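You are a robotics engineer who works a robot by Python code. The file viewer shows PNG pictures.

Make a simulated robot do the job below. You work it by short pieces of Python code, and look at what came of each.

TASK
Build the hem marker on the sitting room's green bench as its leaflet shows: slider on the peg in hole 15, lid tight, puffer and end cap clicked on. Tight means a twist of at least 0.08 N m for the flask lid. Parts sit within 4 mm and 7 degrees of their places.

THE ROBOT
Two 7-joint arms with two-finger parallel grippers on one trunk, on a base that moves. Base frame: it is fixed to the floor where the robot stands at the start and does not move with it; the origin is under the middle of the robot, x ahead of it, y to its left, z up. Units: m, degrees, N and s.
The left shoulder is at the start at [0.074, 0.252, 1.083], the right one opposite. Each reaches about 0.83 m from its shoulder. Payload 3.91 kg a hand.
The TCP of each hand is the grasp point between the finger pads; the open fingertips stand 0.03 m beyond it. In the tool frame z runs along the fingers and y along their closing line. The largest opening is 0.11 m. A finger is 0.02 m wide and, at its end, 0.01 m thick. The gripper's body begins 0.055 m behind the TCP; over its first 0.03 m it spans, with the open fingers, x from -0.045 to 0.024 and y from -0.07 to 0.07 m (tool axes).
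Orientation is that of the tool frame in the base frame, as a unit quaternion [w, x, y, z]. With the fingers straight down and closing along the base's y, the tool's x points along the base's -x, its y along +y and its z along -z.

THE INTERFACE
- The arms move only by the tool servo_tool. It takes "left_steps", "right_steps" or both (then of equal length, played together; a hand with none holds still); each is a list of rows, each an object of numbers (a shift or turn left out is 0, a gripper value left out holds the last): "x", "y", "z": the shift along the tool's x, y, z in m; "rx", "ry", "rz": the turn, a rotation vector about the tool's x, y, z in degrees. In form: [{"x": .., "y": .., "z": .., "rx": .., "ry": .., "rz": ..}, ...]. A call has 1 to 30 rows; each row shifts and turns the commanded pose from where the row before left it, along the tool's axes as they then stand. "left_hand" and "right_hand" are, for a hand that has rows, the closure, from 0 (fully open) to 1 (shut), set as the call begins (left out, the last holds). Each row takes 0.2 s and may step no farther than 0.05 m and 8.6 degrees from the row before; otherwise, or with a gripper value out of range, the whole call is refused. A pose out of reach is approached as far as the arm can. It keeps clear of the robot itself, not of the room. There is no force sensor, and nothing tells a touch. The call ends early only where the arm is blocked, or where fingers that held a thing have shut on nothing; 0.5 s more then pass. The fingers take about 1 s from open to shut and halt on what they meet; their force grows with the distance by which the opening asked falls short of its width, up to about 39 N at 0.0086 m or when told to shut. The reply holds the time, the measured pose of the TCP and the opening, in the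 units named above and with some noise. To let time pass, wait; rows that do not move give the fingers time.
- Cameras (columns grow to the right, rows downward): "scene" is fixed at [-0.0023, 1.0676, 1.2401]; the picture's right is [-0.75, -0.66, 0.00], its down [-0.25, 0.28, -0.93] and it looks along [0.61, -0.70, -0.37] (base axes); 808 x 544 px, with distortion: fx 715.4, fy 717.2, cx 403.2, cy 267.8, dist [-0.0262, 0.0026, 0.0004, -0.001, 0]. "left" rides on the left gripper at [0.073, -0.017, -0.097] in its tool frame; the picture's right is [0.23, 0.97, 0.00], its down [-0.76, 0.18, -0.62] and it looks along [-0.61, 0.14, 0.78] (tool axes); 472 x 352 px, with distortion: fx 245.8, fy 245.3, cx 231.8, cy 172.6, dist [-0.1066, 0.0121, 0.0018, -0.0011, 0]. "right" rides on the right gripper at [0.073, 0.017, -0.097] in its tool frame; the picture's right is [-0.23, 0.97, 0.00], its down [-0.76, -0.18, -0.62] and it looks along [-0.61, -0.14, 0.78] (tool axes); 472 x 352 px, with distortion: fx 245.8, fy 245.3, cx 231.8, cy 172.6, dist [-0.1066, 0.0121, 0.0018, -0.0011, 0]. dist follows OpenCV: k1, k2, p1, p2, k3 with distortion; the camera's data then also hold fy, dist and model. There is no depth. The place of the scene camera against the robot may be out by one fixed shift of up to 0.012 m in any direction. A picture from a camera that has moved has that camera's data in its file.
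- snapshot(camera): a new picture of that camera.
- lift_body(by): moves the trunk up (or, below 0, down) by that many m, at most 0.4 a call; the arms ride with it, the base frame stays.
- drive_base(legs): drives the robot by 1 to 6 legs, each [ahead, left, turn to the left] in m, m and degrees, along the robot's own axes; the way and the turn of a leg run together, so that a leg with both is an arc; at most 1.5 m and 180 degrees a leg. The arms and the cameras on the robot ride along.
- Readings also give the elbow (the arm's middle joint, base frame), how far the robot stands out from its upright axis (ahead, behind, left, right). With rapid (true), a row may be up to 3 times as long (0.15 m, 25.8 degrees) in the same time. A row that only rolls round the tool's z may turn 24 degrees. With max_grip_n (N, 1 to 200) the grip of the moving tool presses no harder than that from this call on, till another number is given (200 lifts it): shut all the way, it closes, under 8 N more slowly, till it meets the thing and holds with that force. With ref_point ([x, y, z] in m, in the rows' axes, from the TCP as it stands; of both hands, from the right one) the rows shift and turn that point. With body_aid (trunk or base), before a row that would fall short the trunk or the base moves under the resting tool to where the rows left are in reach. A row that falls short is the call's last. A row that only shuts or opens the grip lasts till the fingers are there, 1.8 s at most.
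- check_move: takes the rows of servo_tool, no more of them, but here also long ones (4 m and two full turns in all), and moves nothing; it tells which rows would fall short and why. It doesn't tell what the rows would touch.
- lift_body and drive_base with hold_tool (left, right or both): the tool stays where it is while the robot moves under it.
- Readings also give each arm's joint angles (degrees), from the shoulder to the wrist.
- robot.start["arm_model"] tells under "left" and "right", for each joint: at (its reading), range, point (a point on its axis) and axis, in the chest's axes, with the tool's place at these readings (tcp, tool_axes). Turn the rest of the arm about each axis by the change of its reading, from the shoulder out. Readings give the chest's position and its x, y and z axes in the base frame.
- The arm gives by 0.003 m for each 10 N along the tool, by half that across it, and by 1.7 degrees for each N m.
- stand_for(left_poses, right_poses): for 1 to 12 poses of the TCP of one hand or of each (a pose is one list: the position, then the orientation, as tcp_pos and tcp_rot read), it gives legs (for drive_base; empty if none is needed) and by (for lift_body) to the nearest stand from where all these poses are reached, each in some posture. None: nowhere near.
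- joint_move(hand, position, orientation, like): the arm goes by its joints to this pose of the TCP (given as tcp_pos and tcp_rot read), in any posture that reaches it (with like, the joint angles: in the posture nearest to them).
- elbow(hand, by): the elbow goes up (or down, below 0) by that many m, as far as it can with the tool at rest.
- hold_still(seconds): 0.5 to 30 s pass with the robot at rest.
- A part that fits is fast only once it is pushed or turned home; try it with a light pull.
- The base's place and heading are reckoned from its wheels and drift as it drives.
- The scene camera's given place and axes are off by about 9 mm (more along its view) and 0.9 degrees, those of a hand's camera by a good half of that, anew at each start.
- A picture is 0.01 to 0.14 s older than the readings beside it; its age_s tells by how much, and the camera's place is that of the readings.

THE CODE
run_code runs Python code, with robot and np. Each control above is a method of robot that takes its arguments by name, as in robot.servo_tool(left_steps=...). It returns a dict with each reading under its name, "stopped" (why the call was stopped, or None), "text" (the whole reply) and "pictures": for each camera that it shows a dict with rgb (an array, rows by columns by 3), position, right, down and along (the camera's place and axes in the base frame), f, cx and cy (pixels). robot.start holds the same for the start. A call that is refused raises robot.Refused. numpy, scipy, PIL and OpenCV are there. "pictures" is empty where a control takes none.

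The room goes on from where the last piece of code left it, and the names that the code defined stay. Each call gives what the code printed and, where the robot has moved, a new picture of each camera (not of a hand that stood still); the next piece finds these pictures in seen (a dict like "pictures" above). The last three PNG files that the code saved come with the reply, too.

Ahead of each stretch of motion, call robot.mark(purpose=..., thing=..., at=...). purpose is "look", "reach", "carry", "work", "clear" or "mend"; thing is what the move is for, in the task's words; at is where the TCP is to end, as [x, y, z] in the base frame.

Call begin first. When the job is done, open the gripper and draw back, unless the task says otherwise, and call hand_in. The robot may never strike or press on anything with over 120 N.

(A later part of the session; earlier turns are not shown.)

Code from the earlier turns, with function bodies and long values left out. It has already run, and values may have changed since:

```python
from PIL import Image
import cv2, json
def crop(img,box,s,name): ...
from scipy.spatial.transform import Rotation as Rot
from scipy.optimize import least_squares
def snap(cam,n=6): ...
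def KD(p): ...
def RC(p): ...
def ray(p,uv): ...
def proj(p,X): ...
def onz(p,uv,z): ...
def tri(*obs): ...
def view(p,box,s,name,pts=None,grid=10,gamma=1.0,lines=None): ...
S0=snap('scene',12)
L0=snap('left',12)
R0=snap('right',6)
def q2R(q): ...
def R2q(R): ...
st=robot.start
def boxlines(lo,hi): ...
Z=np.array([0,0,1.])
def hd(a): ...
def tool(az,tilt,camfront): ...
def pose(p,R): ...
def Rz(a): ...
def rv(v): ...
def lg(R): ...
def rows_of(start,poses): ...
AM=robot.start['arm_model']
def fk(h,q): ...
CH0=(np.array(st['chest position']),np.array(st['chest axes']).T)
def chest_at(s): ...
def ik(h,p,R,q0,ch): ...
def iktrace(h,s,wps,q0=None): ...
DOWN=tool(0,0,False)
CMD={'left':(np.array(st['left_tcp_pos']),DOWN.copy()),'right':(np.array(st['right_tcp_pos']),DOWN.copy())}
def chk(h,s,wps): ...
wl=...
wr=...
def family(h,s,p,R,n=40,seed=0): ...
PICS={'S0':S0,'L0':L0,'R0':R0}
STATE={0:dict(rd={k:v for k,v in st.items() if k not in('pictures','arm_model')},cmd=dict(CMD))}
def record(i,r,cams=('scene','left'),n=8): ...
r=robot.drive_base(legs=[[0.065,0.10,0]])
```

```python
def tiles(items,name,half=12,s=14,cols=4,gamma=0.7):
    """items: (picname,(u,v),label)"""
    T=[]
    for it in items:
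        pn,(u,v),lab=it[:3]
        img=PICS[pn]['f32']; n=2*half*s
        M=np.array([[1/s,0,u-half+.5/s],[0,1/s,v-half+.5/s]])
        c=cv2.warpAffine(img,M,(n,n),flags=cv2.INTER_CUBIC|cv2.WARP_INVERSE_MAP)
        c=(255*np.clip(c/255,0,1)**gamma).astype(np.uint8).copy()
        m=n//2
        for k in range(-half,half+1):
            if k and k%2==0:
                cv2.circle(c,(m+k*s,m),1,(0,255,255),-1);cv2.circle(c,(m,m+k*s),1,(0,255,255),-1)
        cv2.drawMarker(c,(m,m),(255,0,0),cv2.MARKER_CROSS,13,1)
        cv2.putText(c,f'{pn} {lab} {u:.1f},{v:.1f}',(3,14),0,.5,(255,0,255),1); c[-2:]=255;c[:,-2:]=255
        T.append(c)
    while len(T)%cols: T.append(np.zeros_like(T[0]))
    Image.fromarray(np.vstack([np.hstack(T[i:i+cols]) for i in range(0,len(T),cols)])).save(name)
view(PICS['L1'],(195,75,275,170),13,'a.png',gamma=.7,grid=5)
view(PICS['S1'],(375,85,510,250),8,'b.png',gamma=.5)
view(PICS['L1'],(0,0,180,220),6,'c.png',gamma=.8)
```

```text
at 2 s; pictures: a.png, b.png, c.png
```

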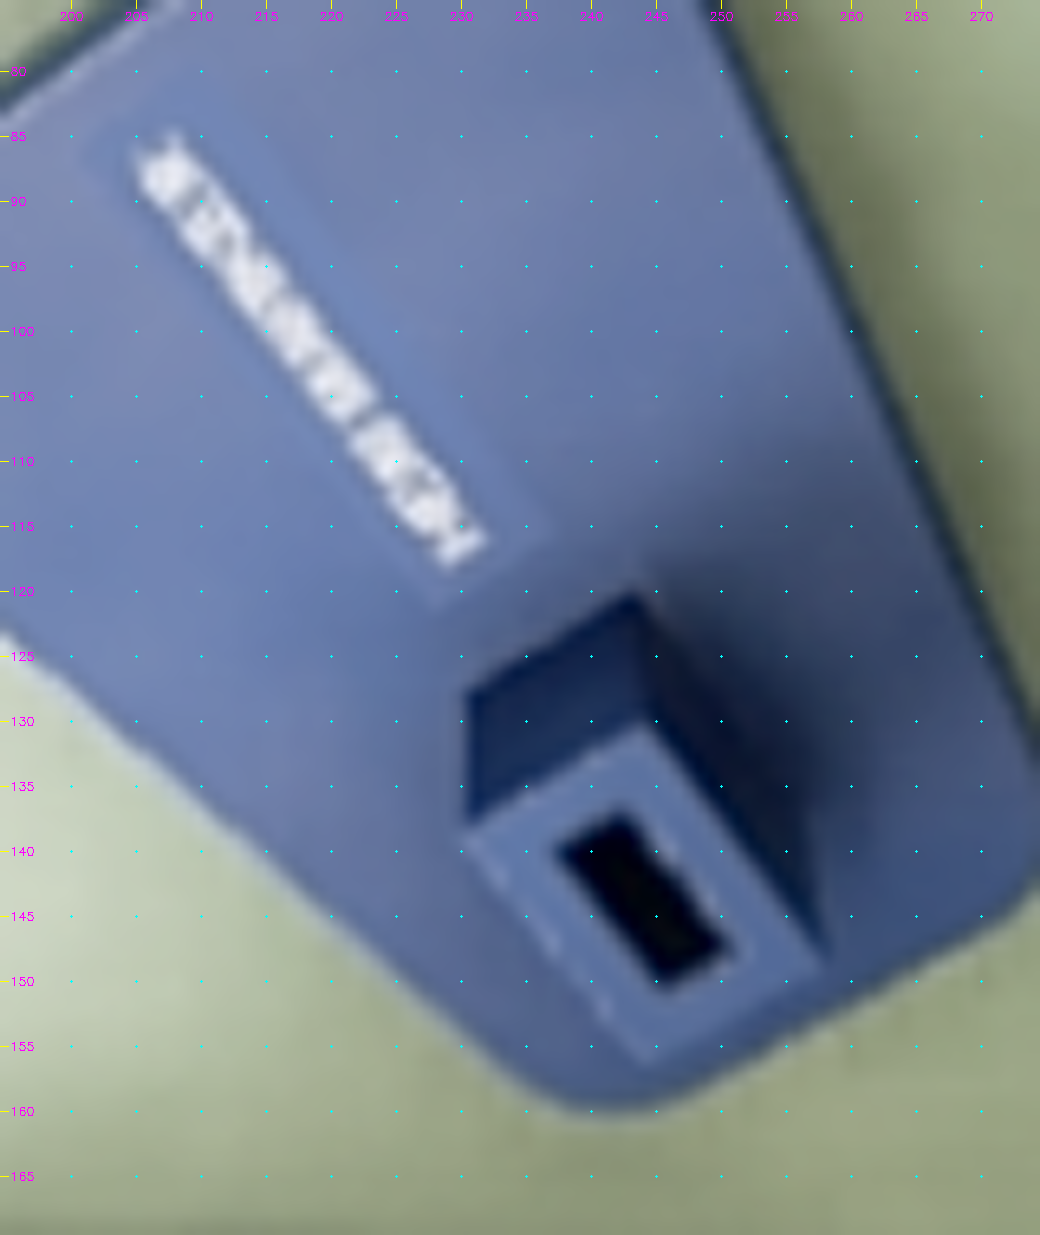

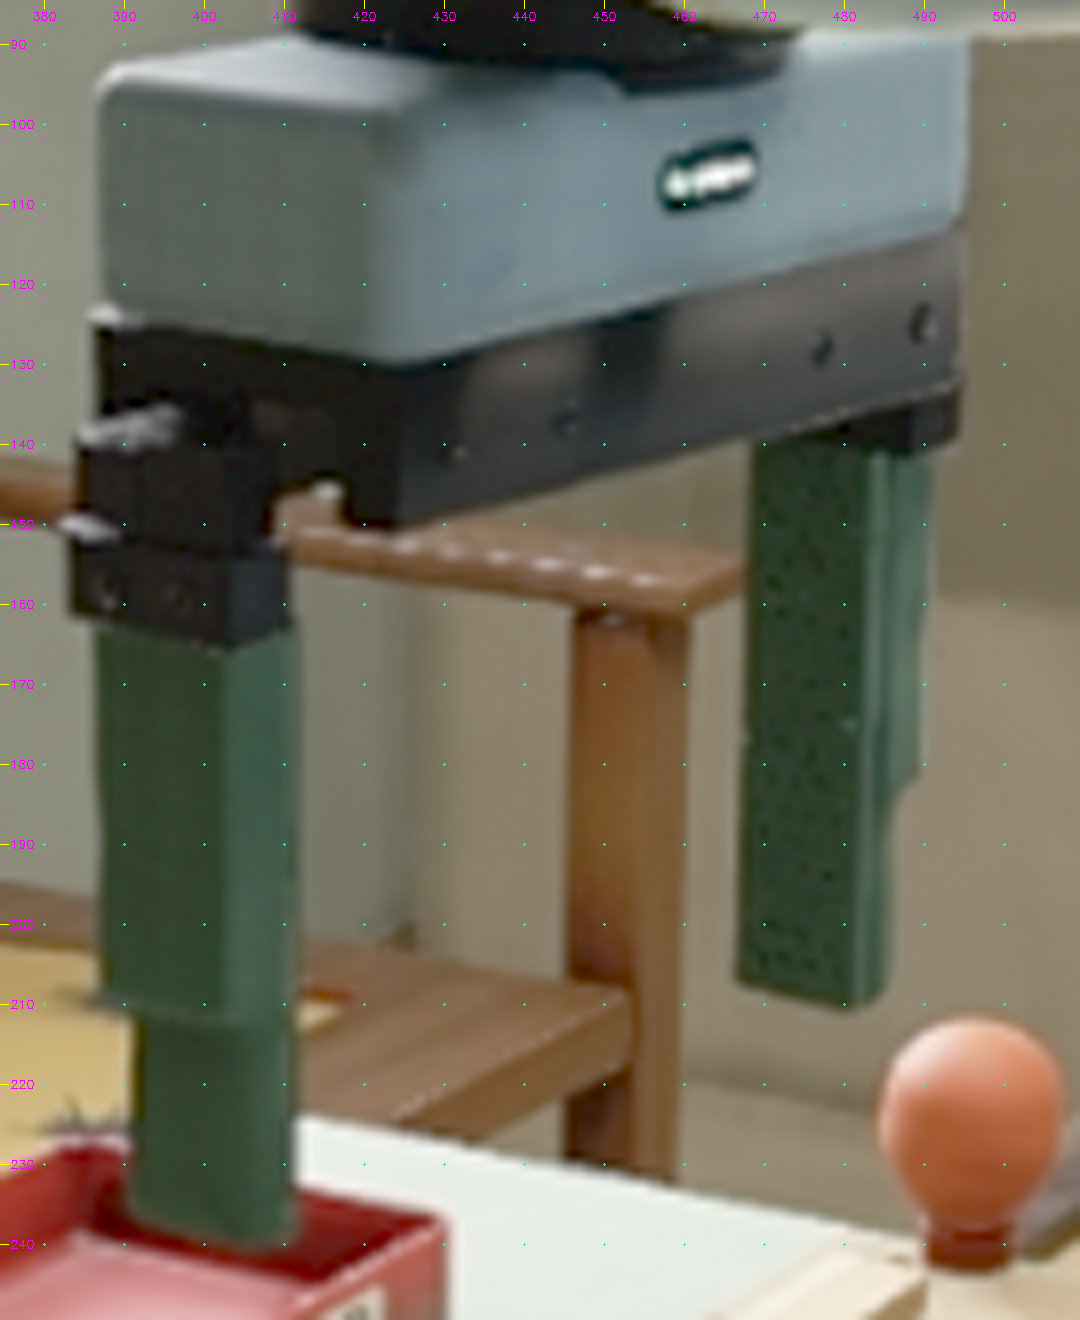

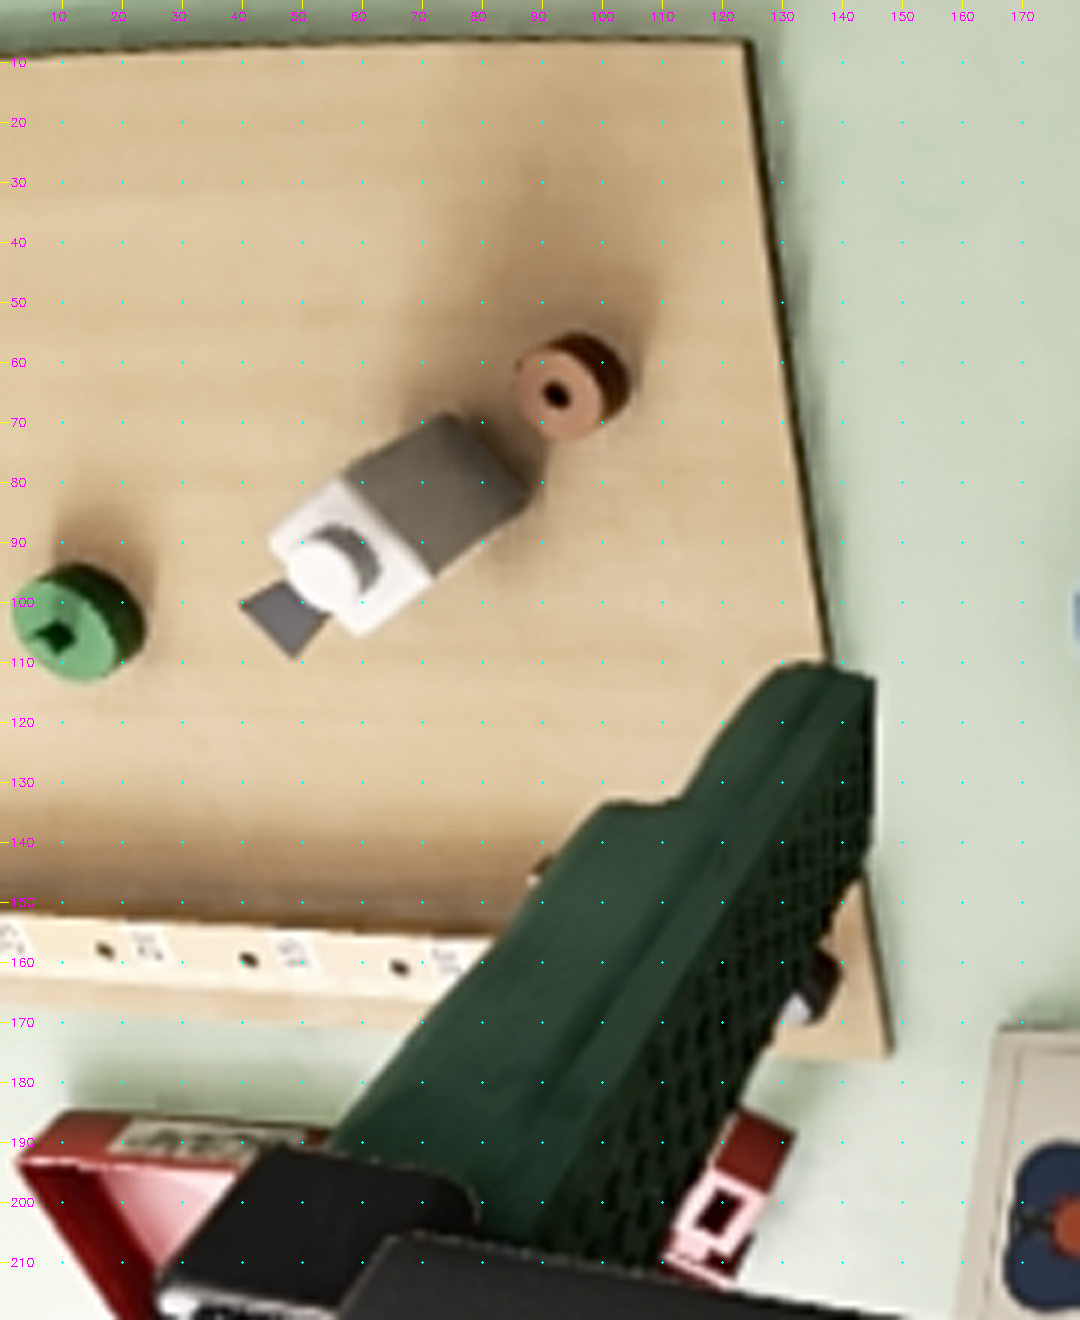

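```python
from scipy.ndimage import map_coordinates, gaussian_filter
def gray(pn): return PICS[pn]['f32'].mean(2)
def blob(pn,uv,r=4,dark=True,fr=.35):
    g=gray(pn); u,v=uv
    for it in range(4):
        a=np.arange(-r,r+.01,.25);U,V=np.meshgrid(a,a);m=U**2+V**2<=r*r
        I=map_coordinates(g,[v+V,u+U],order=1); I=I if dark else -I
        bg=np.median(I[m&(U**2+V**2>(r*.8)**2)]); w=np.clip(bg-I-fr*(bg-I[m].min()),0,None)*m
        u+= (w*U).sum()/w.sum(); v+=(w*V).sum()/w.sum()
    return (round(float(u),2),round(float(v),2))
def edge(pn,a,b,w=2.0,n=None,trim=.15):
    img=PICS[pn]['f32'];a=np.array(a,float);b=np.array(b,float);L=np.linalg.norm(b-a);t=(b-a)/L;nr=np.array([-t[1],t[0]])
    n=n or int(np.clip(L/1.5,3,25)); s=np.arange(-w-.6,w+.61,.1);out=[]
    x0=int(max(0,min(a[0],b[0])-w-8));y0=int(max(0,min(a[1],b[1])-w-8));sub=img[y0:int(max(a[1],b[1])+w+9),x0:int(max(a[0],b[0])+w+9)]
    f=np.linspace(trim,1-trim,n);C=a+f[:,None]*(b-a)
    Q=C[:,None,None,:]+s[None,:,None,None]*nr+np.array([-.7,0,.7])[None,None,:,None]*t
    I=np.stack([map_coordinates(sub[...,c],[Q[...,1]-y0,Q[...,0]-x0],order=3,mode='nearest') for c in range(3)],-1).mean(2)
    G=np.linalg.norm(I[:,12:]-I[:,:-12],axis=-1);ss=s[6:-6]
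    for c,g in zip(C,G):
        k=np.argmax(g); ww=np.clip(g-.7*g[k],0,None)*(abs(ss-ss[k])<1.3)
        out.append(c+nr*(ww@ss)/ww.sum())
    return np.array(out)
def fitline(P):
    vx,vy,x,y=cv2.fitLine(P.astype(np.float32),cv2.DIST_HUBER,.3,.001,.001).ravel(); return np.array([-vy,vx,vy*x-vx*y],float)
def corner(pn,c,a,b,w=1.5):
    x=np.cross(fitline(edge(pn,c,a,w)),fitline(edge(pn,c,b,w))); return tuple(np.round(x[:2]/x[2],2))
MOUNT={}
for h in ['left','right']:
    ts=[];Rs=[]
    for i in (0,1):
        rd=STATE[i]['rd'];p=PICS[h[0].upper()+str(i)];R=q2R(rd[h+'_tcp_rot'])
        ts.append(R.T@(p['position']-rd[h+'_tcp_pos']));Rs.append(R.T@RC(p))
    MOUNT[h]=(np.mean(ts,0),Rot.from_matrix(Rs).mean().as_matrix());print(h,ts,MOUNT[h][1].T)
PAR={};PRI={};OBS={};CON={}
def par(n,v,s=None):
    PAR[n]=np.atleast_1d(np.array(v,float)).copy(); PRI[n]=(PAR[n].copy(),np.ones_like(PAR[n])*(1. if s is None else np.array(s)))
D2=np.pi/180
par('cS',np.zeros(6),[.012]*3+[.9*D2]*3);par('cleft',np.zeros(6),[.004]*3+[.5*D2]*3);par('cright',np.zeros(6),[.004]*3+[.5*D2]*3)
par('stand0',np.zeros(3),[.003,.003,.3*D2]); STAND={0:'stand0'}
def toolread(h,i):
    k='tr'+h
    if k not in STATE[i]:
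        rd=STATE[i]['rd'];pn=h[0].upper()+str(i)
        STATE[i][k]=(np.array(rd[h+'_tcp_pos']),RC(PICS[pn])@MOUNT[h][1].T if pn in PICS else q2R(rd[h+'_tcp_rot']))
    return STATE[i][k]
def rod(v): return cv2.Rodrigues(np.array(v,float))[0]
def toolp(h,i):
    n=f'n{h}{i}'
    if n not in PAR: par(n,np.zeros(6),[.0005]*3+[.1*D2]*3)
    p,R=toolread(h,i);d=PAR[n];p=p+d[:3];R=R@rod(d[3:])
    if i in STAND:
        s=PAR[STAND[i]];Q=rod([0,0,s[2]]);c=np.r_[STATE[i]['rd']['robot x, y, heading'][:2],0];p=Q@(p-c)+c+[s[0],s[1],0];R=Q@R
    return p,R
RS0=RC(S0)
def camp(pn):
    if pn[0]=='S':
        d=PAR['cS']; return S0['position']+d[:3],RS0@rod(d[3:])
    h='left' if pn[0]=='L' else 'right';p,R=toolp(h,int(pn[1:]));d=PAR['c'+h]
    return p+R@(MOUNT[h][0]+d[:3]),R@MOUNT[h][1]@rod(d[3:])
def cal(pn):
    q=dict(PICS[pn]);p,R=camp(pn);q.update(position=p,right=R[:,0],down=R[:,1],along=R[:,2]);return q
def und_(pn,uv):
    K,D=KD(PICS[pn]);return cv2.undistortPointsIter(np.array(uv,float).reshape(-1,1,2),K,D,None,None,(3,100,1e-9)).reshape(-1,2)
def ob(pn,name,uv,fn=None,s=.4):
    if fn is None:
        if name not in PAR: par(name,onz(PICS[pn],uv,.79))
        fn=lambda:PAR[name]
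    OBS[(pn,name)]=('p',fn,und_(pn,uv),s/PICS[pn]['f'],uv)
def obl(pn,name,uvs,fn,s=.3):
    OBS[(pn,name)]=('l',fn,und_(pn,uvs),s*np.sqrt(max(1,len(uvs)/2))/PICS[pn]['f'],uvs)
def res1(k):
    if k in CON: return np.atleast_1d(CON[k]())
    t,fn,n,s,_=OBS[k];p,R=camp(k[0]);X=(np.array(fn())-p)@R
    if t=='p': return (X[:2]/X[2]-n[0])/s
    l=np.cross(X[0],X[1]);l=l/np.hypot(l[0],l[1]);return (n@l[:2]+l[2])/s
class Track(dict):
    used=None
    def __getitem__(s,k):
        if s.used is not None: s.used.add(k)
        return dict.__getitem__(s,k)
PAR=Track(PAR);COV={}
def solve(it=8,thr=2.2):
    keys=list(OBS)+list(CON);dep={}
    for k in keys:
        PAR.used=set();res1(k);dep[k]=PAR.used;PAR.used=None
    names=list(PAR);off=dict(zip(names,np.cumsum([0]+[len(PAR[n]) for n in names])));N=sum(len(PAR[n]) for n in names)
    for _ in range(it):
        H=np.zeros((N,N));g=np.zeros(N);tot=0;cnt=0
        for n in names:
            ix=off[n]+np.arange(len(PAR[n]));H[ix,ix]+=1/PRI[n][1]**2;g[ix]+=(PAR[n]-PRI[n][0])/PRI[n][1]**2
        for k in keys:
            r0=res1(k);J=[];ix=[]
            for n in dep[k]:
                for j in range(len(PAR[n])):
                    PAR[n][j]+=1e-6;J.append((res1(k)-r0)/1e-6);PAR[n][j]-=1e-6;ix.append(off[n]+j)
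            J=np.array(J).T;w=1/(1+(r0/2.5)**2);H[np.ix_(ix,ix)]+=J.T@(J*w[:,None]);g[ix]+=J.T@(w*r0);tot+=r0@r0;cnt+=min(2,len(r0))
        dx=-np.linalg.solve(H,g)
        for n in names: PAR[n][:]+=dx[off[n]:off[n]+len(PAR[n])]
        if abs(dx).max()<2e-5: break
    sd=np.sqrt(np.diag(np.linalg.inv(H)))
    for n in names: COV[n]=sd[off[n]:off[n]+len(PAR[n])]
    print('chi2',round(tot,1),'n',cnt)
    for k in keys:
        r0=res1(k)
        if np.linalg.norm(r0)>thr: print('  big',k,np.round(r0,1) if len(r0)<=3 else (round(np.linalg.norm(r0),1),round(r0.mean()*OBS[k][3]*PICS[k[0]]['f'],2) if k in OBS else ''))
def show(*ns):
    for n in ns: print(n,PAR[n],'+-',COV.get(n))
pk={'boardFL':{'S0':(349.5,322.3),'L0':(193.5,206),'L1':(147.8,175.7)},
'boardNL':{'S0':(533.8,376.5),'L0':(190.5,69.3),'L1':(123.6,6.8)},
'boardNR':{'S0':(629.3,269),'R0':(423.8,10)},
'leafBR':{'S0':(342.7,335),'L0':(210.5,202.2),'L1':(166.3,171.2)},
'leafBL':{'S0':(80.5,507.5),'L0':(392,210),'L1':(372,183.5)},
'brown':{'S0':blob('S0',(498,334.3),3.2),'L0':blob('L0',(158.3,118.3)),'L1':blob('L1',(92.3,65.5))},
'p10':{'S0':blob('S0',(424.3,281.7),3.2),'L0':blob('L0',(121.7,195.3),3.2),'L1':blob('L1',(66.3,161),3.2)},
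'p15':{'S0':blob('S0',(440.3,271.2),3.2),'L1':blob('L1',(41.2,159.4),3.2)},
'p20':{'S0':blob('S0',(455,261.5),3.2),'L1':blob('L1',(17.2,158),3.2)},
'sleeve':{'S0':(344.9,285.3),'L1':(119,202)},
'neck':{'S0':(493.8,289),'L1':(53.5,95.7)}}
it=[(pn,uv,k) for k,d in pk.items() for pn,uv in d.items()]
tiles(it[:15],'a.png',half=9,s=16,cols=5);tiles(it[15:],'b.png',half=9,s=16,cols=5)
tiles([('L0',(145.4,112.7),'f'),('L0',(145.2,138),'f'),('L0',(324.8,149.7),'f'),('L1',(312,172),'f'),('L0',(84.5,235.5),'s'),('L0',(167.3,248.8),'s'),('L0',(345,270),'s'),('L0',(401,273.7),'s'),('S0',(566,198.5),'f'),('S0',(591.5,120),'s'),('S0',(556,131),'s'),('S0',(513,226),'f')],'c.png',half=14,s=13,gamma=.5)
```

```text
left [array([ 0.0737, -0.0171, -0.0975]), array([ 0.0731, -0.016 , -0.0982])] [[ 0.2266  0.974   0.0011]
 [-0.7605  0.1777 -0.6245]
 [-0.6085  0.1407  0.781 ]]
right [array([ 0.073 ,  0.016 , -0.0976]), array([ 0.0731,  0.0174, -0.0946])] [[-0.2269  0.9739  0.0014]
 [-0.761  -0.1764 -0.6243]
 [-0.6077 -0.1427  0.7812]]
at 2 s; pictures: a.png, b.png, c.png
```

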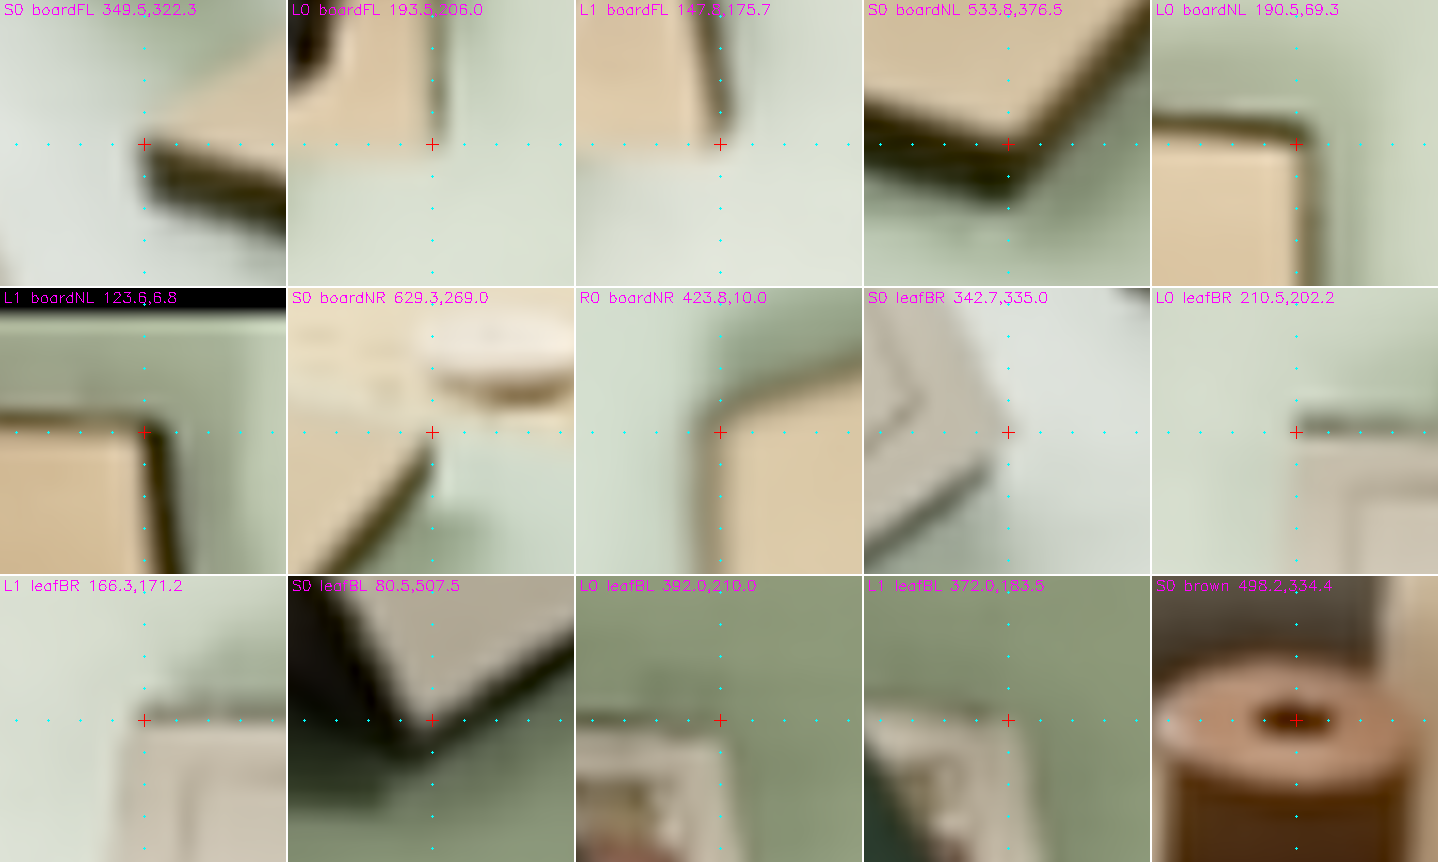

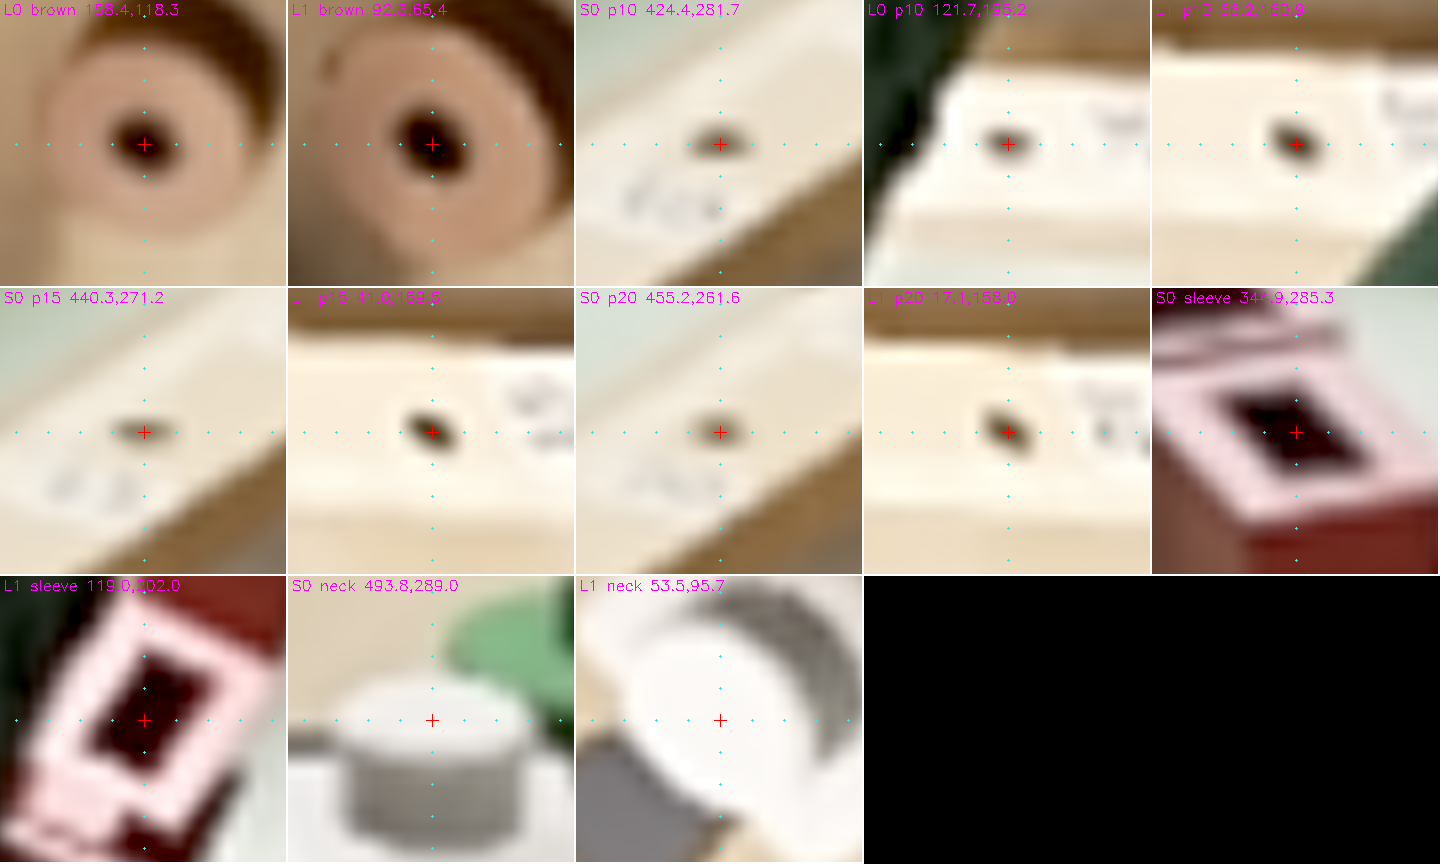

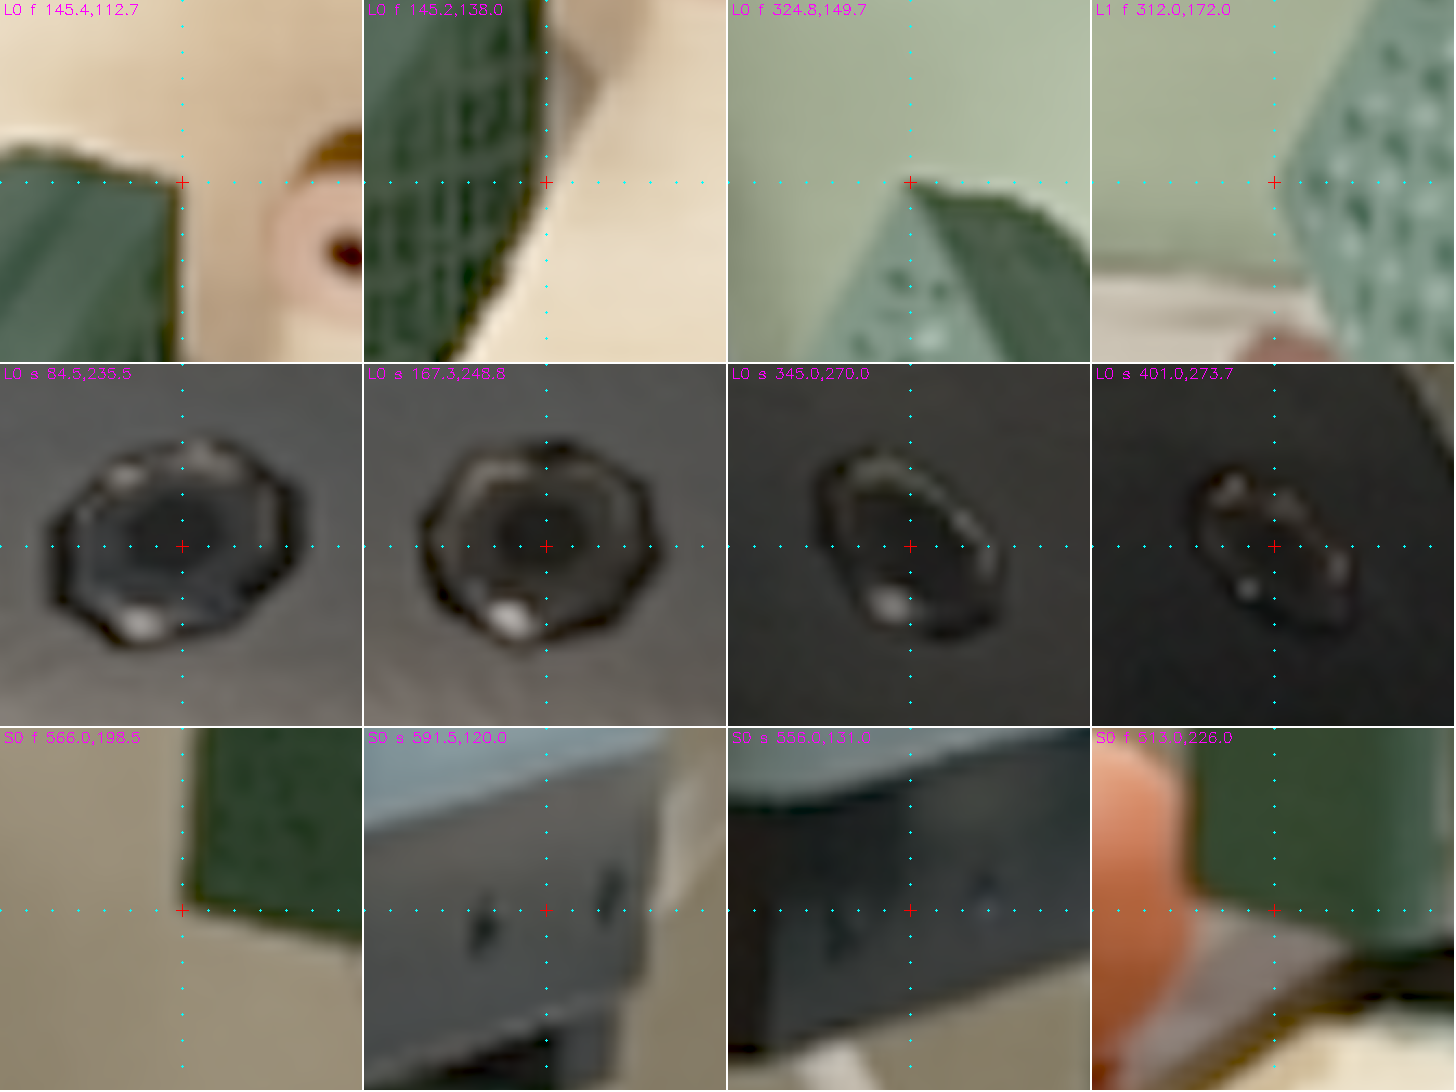

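```python
for pn in ['L0','L1','R0','R1']: print(pn,PICS[pn]['position'],PICS[pn]['along'],PICS[pn]['right'])
def mkmount(sg):
    a=np.radians(13.12);t=np.radians(38.65)
    rad=np.array([np.cos(a),-sg*np.sin(a),0]);right=np.array([sg*np.sin(a),np.cos(a),0]);al=-rad*np.sin(t)+Z*np.cos(t)
    return rad*0.075+[0,0,-0.0974],np.array([right,np.cross(al,right),al]).T
MOUNT={'left':mkmount(1),'right':mkmount(-1)}
def toolread(h,i):
    k='tr'+h
    if k not in STATE[i]:
        rd=STATE[i]['rd'];pn=h[0].upper()+str(i)
        if pn in PICS:
            R=RC(PICS[pn])@MOUNT[h][1].T;STATE[i][k]=(PICS[pn]['position']-R@MOUNT[h][0],R)
        else: STATE[i][k]=(np.array(rd[h+'_tcp_pos']),q2R(rd[h+'_tcp_rot']))
    return STATE[i][k]
for i in (0,1):
    for h in ('left','right'): print(toolread(h,i)[0],STATE[i]['rd'][h+'_tcp_pos'],np.degrees(lg(DOWN.T@toolread(h,i)[1])))
pk['boardFL'].update(S0=(349.2,321.8),L0=(193.2,206.4),L1=(147.6,176.2));pk['boardNL'].update(L1=(123.3,7.0));pk['leafBR'].update(L0=(210.4,202.4),L1=(165.9,171.6));pk['leafBL'].update(S0=(80.5,508.3),L0=(392.3,211),L1=(372.5,183.8));pk['neck']['L1']=(53.2,95.7);pk['sleeve']['L1']=(119.2,201.9);pk['sleeve']['S0']=(344.7,285.3)
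for k,d in pk.items():
    for pn,uv in d.items(): ob(pn,k,uv,s=.3 if k in('brown','p10','p15','p20','sleeve') else .5)
def T(h,i,f):
    toolp(h,i)
    def g():
        p,R=toolp(h,i); return p+np.array(f())@R.T
    return g
par('fing',[.010,0,.030],[.0005,.0007,.001])  # half width, pad offset, tip z
par('screw',[.022,.050,.026,-.072],[.003,.005,.005,.005])
def FT(sx,sy,w=.11): return lambda:[sx*PAR['fing'][0],sy*(w/2+PAR['fing'][1]),PAR['fing'][2]]
def SC(j): return lambda:[PAR['screw'][0],[-1,-1,1,1][j]*PAR['screw'][[1,2,2,1][j]],PAR['screw'][3]]
for nm,uv,f in [('f+-',(145.4,112.7),FT(1,-1)),('f--',corner('L0',(145.2,138),(145.4,113),(125,180)),FT(-1,-1)),('f++',(324.7,149.3),FT(1,1)),('f-+',(311.8,172.3),FT(-1,1))]:
    print(nm,uv,proj(L0,T('left',0,f)()));ob('L0',nm,uv,T('left',0,f),s=.7)
for j,uv in enumerate([(84.1,235.3),(166.9,248.8),(345,270),(401,273.9)]): ob('L0',f's{j}',uv,T('left',0,SC(j)),s=.7)
for j,uv in enumerate([(596.4,119.2),(586.6,121.4),(561.8,129.3),(551,132.5)]): ob('S0',f's{j}',uv,T('left',0,SC(j)),s=.6)
for j,uv in enumerate([(489.9,125),(477.3,128),(445.3,136.8),(431,140.8)]): ob('S1',f's{j}',uv,T('left',1,SC(j)),s=.6)
ob('S0','f--',(566.1,198.4),T('left',0,FT(-1,-1)));ob('S1','f--',corner('S1',(466.3,207.7),(467.5,185),(480,210.5)),T('left',1,FT(-1,-1)))
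# marker base: x,y,ztop,az ; socket dims
par('mk',[.53,.57,.82,228*D2]);par('sk',[.0195,.013,.012,.005,.032],.003)
def M(f,n='mk'):
    def g():
        m=PAR[n]; return m[:3]+np.array(f())@rod([0,0,m[3]]).T
    return g
def SK(sx,sy,k): 
    return {'o':lambda:[sx*PAR['sk'][0],sy*PAR['sk'][1],0],'i':lambda:[sx*PAR['sk'][2],sy*PAR['sk'][3],0],'b':lambda:[sx*PAR['sk'][0],sy*PAR['sk'][1],-PAR['sk'][4]]}[k]
sk={'S0':{(-1,1,'o'):(323.3,361.5),(1,1,'o'):(357,360),(1,-1,'o'):(358.2,370.8),(-1,-1,'o'):(323.6,372.8),(-1,1,'i'):(329.6,364.7),(1,1,'i'):(350.6,363.3),(1,-1,'i'):(351.2,367.5),(-1,-1,'i'):(330,369),(-1,-1,'b'):(325,398.7),(1,-1,'b'):(358.8,396.4)},
'L1':{(1,1,'o'):(230.3,138.2),(1,-1,'o'):(244,130),(-1,-1,'o'):(258,148.7),(-1,1,'o'):(244.3,156.6),(1,1,'i'):(237,139.7),(1,-1,'i'):(242.6,136.5),(-1,-1,'i'):(251.2,148),(-1,1,'i'):(245.6,151.2),(1,1,'b'):(230.3,127.6),(1,-1,'b'):(243.3,119.8)},
'L0':{(1,1,'i'):(283.6,182.2),(1,-1,'i'):(288.6,179.8),(-1,-1,'i'):(294.9,188.2),(-1,1,'i'):(290,190.6),(1,1,'o'):(277.8,181.2),(1,-1,'o'):(290.3,174.6),(1,1,'b'):(275.2,169.7),(1,-1,'b'):(287.5,163.2)}}
for pn,d in sk.items():
    for k,uv in d.items(): ob(pn,'sk'+str(k),uv,M(SK(*k)),s=.5)
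CON['flat']=lambda:[(PAR['boardFL'][2]-PAR['boardNL'][2])/.0002,(PAR['boardNR'][2]-PAR['boardNL'][2])/.0002,(PAR['leafBL'][2]-PAR['leafBR'][2])/.0003,(PAR['p10'][2]-PAR['p15'][2])/.0002,(PAR['p20'][2]-PAR['p15'][2])/.0002,((PAR['boardFL']-PAR['boardNL'])@(PAR['boardNR']-PAR['boardNL']))/.0001]
for i in (0,1):
    for h in('left','right'): toolp(h,i)
solve();show('cS','cleft','stand0','fing','screw','mk','sk',*pk)
```

```text
L0 [0.2824 0.415  1.1308] [ 0.6073  0.1402 -0.782 ] [-0.2272  0.9738 -0.0018]
L1 [0.3481 0.5133 1.1313] [ 0.6066  0.138  -0.7829] [-0.2261  0.9741 -0.0034]
R0 [ 0.3629 -0.3291  1.1897] [ 0.6076 -0.141  -0.7816] [0.227  0.9739 0.0007]
R1 [ 0.4269 -0.2305  1.1881] [ 0.6076 -0.1424 -0.7814] [0.2287 0.9735 0.0004]
[0.3553 0.4318 1.0333] [0.3559, 0.4319, 1.0331] [ 0.1237  0.07   -0.0126]
[ 0.4359 -0.346   1.0922] [0.4359, -0.3449, 1.0921] [-0.0549  0.049   0.0005]
[0.4209 0.5299 1.0337] [0.421, 0.5291, 1.0329] [0.2304 0.1328 0.0562]
[ 0.4999 -0.2476  1.0907] [0.5, -0.2479, 1.0935] [-0.0302  0.0298  0.0993]
f+- (145.4, 112.7) [[138.8784 103.4159]]
f-- (np.float64(145.21), np.float64(139.93)) [[138.5636 134.134 ]]
f++ (324.7, 149.3) [[322.7971 141.994 ]]
f-+ (311.8, 172.3) [[309.5499 167.1375]]
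chi2 19.5 n 150
cS [ 0.0052 -0.0006 -0.0063 -0.0088  0.0064  0.0056] +- [0.0039 0.0042 0.0026 0.0025 0.0032 0.0028]
cleft [ 0.0049 -0.0043 -0.0014 -0.0018  0.0022  0.0005] +- [0.0008 0.0003 0.0013 0.0034 0.0022 0.002 ]
stand0 [ 0.001   0.0002 -0.0013] +- [0.0014 0.0015 0.0023]
fing [0.0095 0.0003 0.0298] +- [0.0002 0.0004 0.0009]
screw [ 0.023   0.0456  0.025  -0.0635] +- [0.0005 0.0005 0.0003 0.0012]
mk [0.5311 0.5718 0.8154 3.9717] +- [0.0014 0.0009 0.0019 0.0092]
sk [0.0197 0.0124 0.0122 0.0049 0.034 ] +- [0.0002 0.0003 0.0002 0.0003 0.0005]
boardFL [0.6731 0.4175 0.7675] +- [0.0027 0.0014 0.0023]
boardNL [0.3899 0.3751 0.7675] +- [0.0011 0.0014 0.0023]
boardNR [ 0.4514 -0.0356  0.7675] +- [0.002  0.0046 0.0023]
leafBR [0.6529 0.4514 0.7667] +- [0.0025 0.0014 0.0024]
leafBL [0.5892 0.8629 0.7667] +- [0.0022 0.0028 0.0024]
brown [0.4697 0.3376 0.7848] +- [0.0013 0.0016 0.0022]
p10 [0.6504 0.2741 0.79  ] +- [0.0028 0.0024 0.0026]
p15 [0.6579 0.2248 0.79  ] +- [0.0029 0.0029 0.0026]
p20 [0.665  0.1758 0.79  ] +- [0.003  0.0034 0.0026]
sleeve [0.733  0.3669 0.7912] +- [0.0033 0.002  0.0026]
neck [0.5041 0.3012 0.8292] +- [0.0018 0.0023 0.0024]
at 2 s; pictures: none, as the robot has not moved
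```

```python
S1_=(0.0645,0.097,0.0)
AZP=98.5
Rg=tool(AZP,24,False); G=np.array([0.654,0.25,0.785]); Pg=G-Rg@[0,0,.02]
pre=Pg-Rg@[0,0,.17]+[-0.03,0.03,0]
for p,R in [(Pg,Rg),(pre,tool(85,18,False)),(pre,Rg)]:
    f=family('left',S1_,p,R,n=12); print(p,[(round(a[0]),np.round(a[1])) for a in f[:2]])
Rpre=tool(85,18,False)
qpre=family('left',S1_,pre,Rpre,n=16)[0][1]
ch=chest_at(S1_);q0=np.array(AM['left']['at'])
for t in np.linspace(0,1,9):
    a,b,pts=fk('left',q0+t*(qpre-q0)); print(np.round(ch[0]+ch[1]@a,3),np.round((ch[1]@b)[:,2],2),np.round(ch[0]+ch[1]@pts[3],2))
print(robot.stand_for(left_poses=[pose(Pg,Rg),pose(pre,Rpre)])['text'])
```

```text
[0.6552 0.242  0.8033] [(14, array([ 132.,    4., -133.,   66.,  108.,  -79.,  152.])), (14, array([ 113.,   13.,  -97.,   66.,   75., -101.,  153.]))]
[0.6354 0.2036 0.9586] [(17, array([ 153.,    6., -130.,   78.,  120.,  -80.,  140.])), (9, array([ 129.,   15.,  -93.,   78.,   88., -106.,  147.]))]
[0.6354 0.2036 0.9586] [(11, array([ 152.,   -1., -136.,   71.,  127.,  -86.,  148.])), (3, array([ 129.,   10.,  -95.,   71.,   89., -112.,  157.]))]
[0.421 0.529 1.034] [ 0. -0. -1.] [0.15 0.67 1.17]
[0.441 0.521 0.987] [-0.01 -0.28 -0.96] [0.16 0.68 1.1 ]
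[0.475 0.477 0.947] [-0.06 -0.48 -0.87] [0.21 0.67 1.04]
[0.51  0.406 0.923] [-0.16 -0.58 -0.8 ] [0.27 0.65 1.01]
[0.536 0.323 0.913] [-0.27 -0.57 -0.78] [0.34 0.61 1.01]
[0.551 0.249 0.91 ] [-0.35 -0.45 -0.82] [0.4  0.55 1.04]
[0.564 0.201 0.908] [-0.33 -0.24 -0.91] [0.44 0.49 1.1 ]
[0.59  0.186 0.917] [-0.2   0.02 -0.98] [0.45 0.43 1.17]
[0.635 0.204 0.959] [ 0.03  0.31 -0.95] [0.43 0.36 1.24]
legs: [[0.0, 0.0, -15.0]]
by: 0.0
at 2 s; pictures: scene
```

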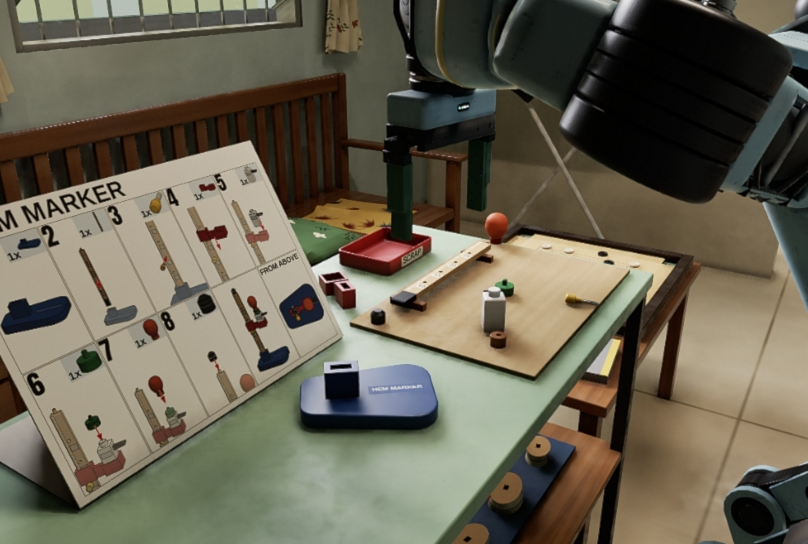

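```python
CMD={'left':(np.array([0.421,0.5293,1.0333]),DOWN.copy()),'right':(np.array([0.5,-0.2478,1.092]),DOWN.copy())}
def chk0(h,wps):
    try: return robot.check_move(**{h+'_steps':rows_of(CMD[h],wps)})['text']
    except robot.Refused as e: return 'REF '+str(e)
for p,R in [(Pg,Rg),(Pg-Rg@[0,0,.06],Rg),(Pg+[0,0,.08],Rg),(pre,Rpre),((0.61,0.25,0.96),tool(75,12,False)),((0.63,0.24,0.94),tool(85,15,False))]:
    print(np.round(p,3),repr(robot.stand_for(left_poses=[pose(p,R)])['text']),chk0('left',[(p,R)]))
```

```text
[0.655 0.242 0.803] 'legs: [[0.0, 0.0, -15.0]]\nby: 0.0' left hand would fall short: row 1 (row 1: joint 1, 2 at its end (1 is at the shoulder); short by 0.102 m and 24.0 degrees; another posture of the arm reaches the last pose; with body_aid the robot looks for a place from which the rows are in reach)
[0.659 0.218 0.858] 'legs: [[0.0, 0.0, -15.0]]\nby: 0.0' left hand would fall short: row 1 (row 1: joint 2 at its end (1 is at the shoulder); short by 0.115 m and 27.0 degrees; another posture of the arm reaches the last pose; with body_aid the robot looks for a place from which the rows are in reach)
[0.655 0.242 0.883] 'legs: [[0.0, 0.0, -15.0]]\nby: 0.0' left hand would fall short: row 1 (row 1: joint 2 at its end (1 is at the shoulder); short by 0.092 m and 23.0 degrees; another posture of the arm reaches the last pose; with body_aid the robot looks for a place from which the rows are in reach)
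[0.635 0.204 0.959] 'legs: [[0.0, -0.075, 0.0]]\nby: 0.0' left hand would fall short: row 1 (row 1: joint 2 at its end (1 is at the shoulder); short by 0.093 m and 21.0 degrees; another posture of the arm reaches the last pose; with body_aid the robot looks for a place from which the rows are in reach)
[0.61 0.25 0.96] 'legs: []\nby: 0.0' left hand would fall short: row 1 (row 1: joint 2 at its end (1 is at the shoulder); short by 0.029 m and 6.0 degrees; another posture of the arm reaches the last pose; with body_aid the robot looks for a place from which the rows are in reach)
[0.63 0.24 0.94] 'legs: []\nby: 0.0' left hand would fall short: row 1 (row 1: joint 2 at its end (1 is at the shoulder); short by 0.056 m and 13.0 degrees; another posture of the arm reaches the last pose; with body_aid the robot looks for a place from which the rows are in reach)
at 2 s; pictures: scene
```

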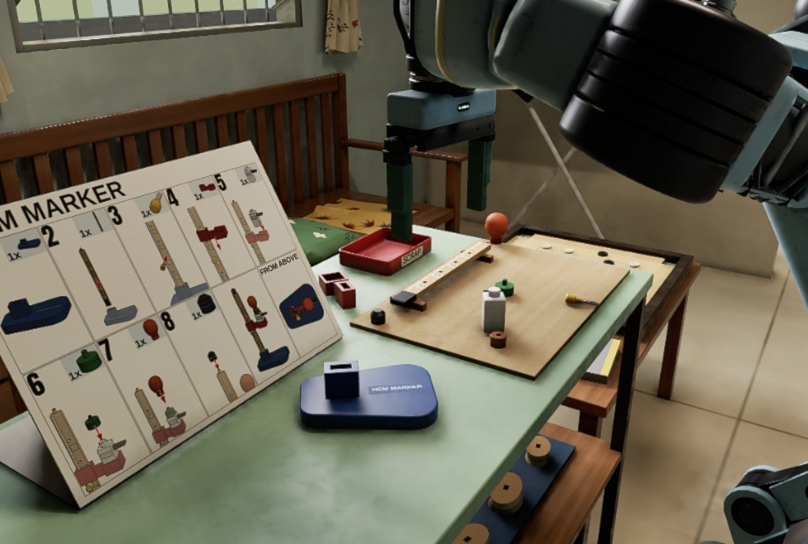

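```python
pre=np.array([0.635,0.235,0.955]);Rpre=tool(85,15,False)
qpre,e=ik('left',pre,Rpre,np.array([130,15,-105,80,110,-90,140.]),ch);print(qpre,e)
print([round((ch[0]+ch[1]@fk('left',q0+t*(qpre-q0))[0])[2],3) for t in np.linspace(0,1,9)])
robot.mark(purpose='reach',thing='post',at=[float(v) for v in Pg])
r=robot.joint_move(hand='left',position=[float(v) for v in pre],orientation=R2q(Rpre),like=[float(v) for v in qpre])
print(r['text']);CMD['left']=(pre,Rpre)
record(2,r)
print(toolread('left',2)[0],np.degrees(lg(Rpre.T@toolread('left',2)[1])))
view(PICS['L2'],(0,0,472,260),3,'a.png',grid=20,pts=proj(cal('L2'),[PAR[k] for k in pk]+[PAR['mk'][:3]]))
```

```text
[ 139.8442   19.1445 -108.8102   82.2992  100.7089  -92.8154  144.1047] 0.0021247009764680303
[np.float64(1.034), np.float64(0.995), np.float64(0.958), np.float64(0.929), np.float64(0.914), np.float64(0.91), np.float64(0.914), np.float64(0.926), np.float64(0.955)]
time: 6.2
left_tcp_pos: [0.6356, 0.2359, 0.9553]
left_tcp_rot: [0.097, -0.67, 0.73, 0.091]
left_grip_width: 0.1101
left_joint angles: [137.7, 19.5, -105.6, 81.9, 98.3, -95.4, 144.4]
left_elbow: [0.449, 0.4334, 1.1692]
right_tcp_pos: [0.4999, -0.2482, 1.0935]
right_tcp_rot: [0.0, 0.001, 1.0, 0.001]
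right_grip_width: 0.1099
right_joint angles: [7.3, 125.0, 40.7, 108.3, 123.8, -90.6, 37.8]
right_elbow: [0.2409, -0.4161, 1.2625]
trunk travel left (down, up): [-0.347, 0.168]
robot x, y, heading: [0.0622, 0.0946, -0.1]
stands out: [0.642, 0.307, 0.41, 0.594]
chest position: [0.121, 0.0965, 1.0931]
chest axes: [[0.8574, -0.0012, -0.5146], [0.0015, 1.0, 0.0001], [0.5146, -0.0008, 0.8574]]
[0.6345 0.2353 0.9556] [-0.0978 -0.1817 -0.0035]
at 6 s; pictures: scene, left, a.png
```

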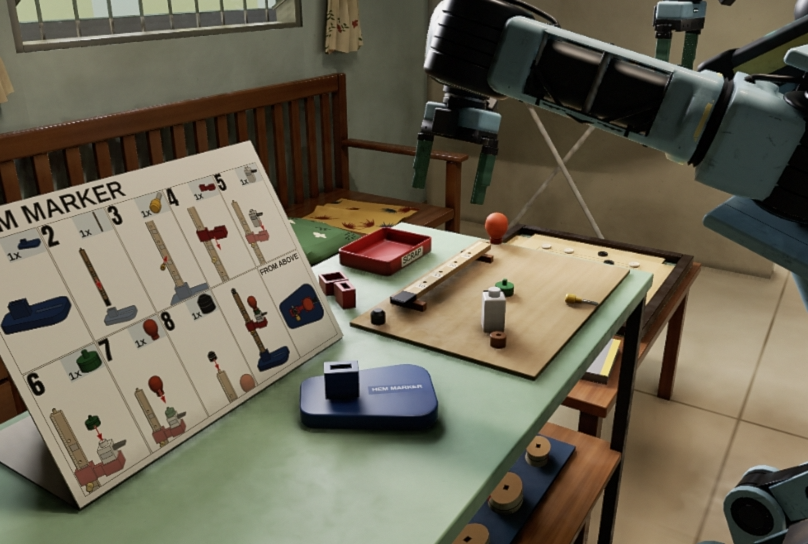

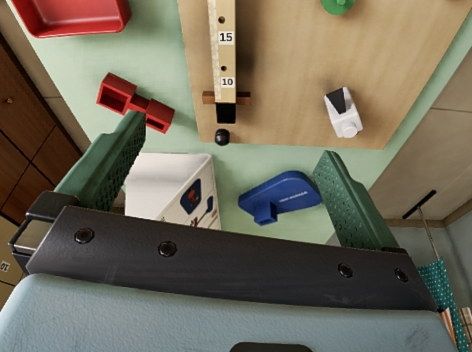

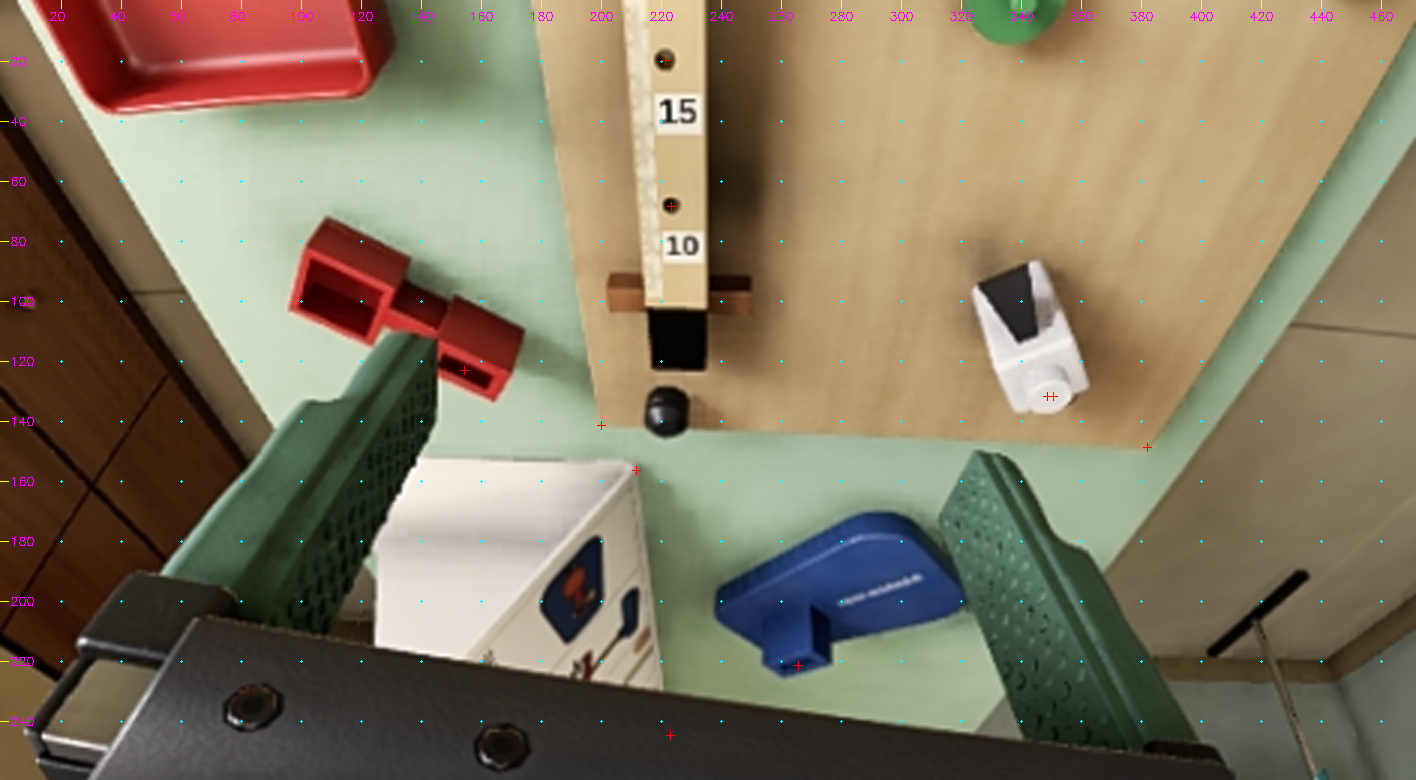

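```python
view(PICS['L2'],(90,60,260,165),8,'a.png',gamma=.6)
view(PICS['L2'],(230,75,400,235),7,'b.png',gamma=.7)
tiles([('S2',(418,185),'f'),('S2',(478,200),'f'),('S2',(402,298),'postbot'),('S2',(484,244),'posttop'),('S2',(344,290),'sleeve'),('S2',(330,281),'cup'),('S2',(492,297),'flask'),('S2',(492,325),'flaskb'),('S2',(676,55),'rf')],'c.png',half=16,s=14,cols=3,gamma=.55)
```

```text
at 6 s; pictures: a.png, b.png, c.png
```

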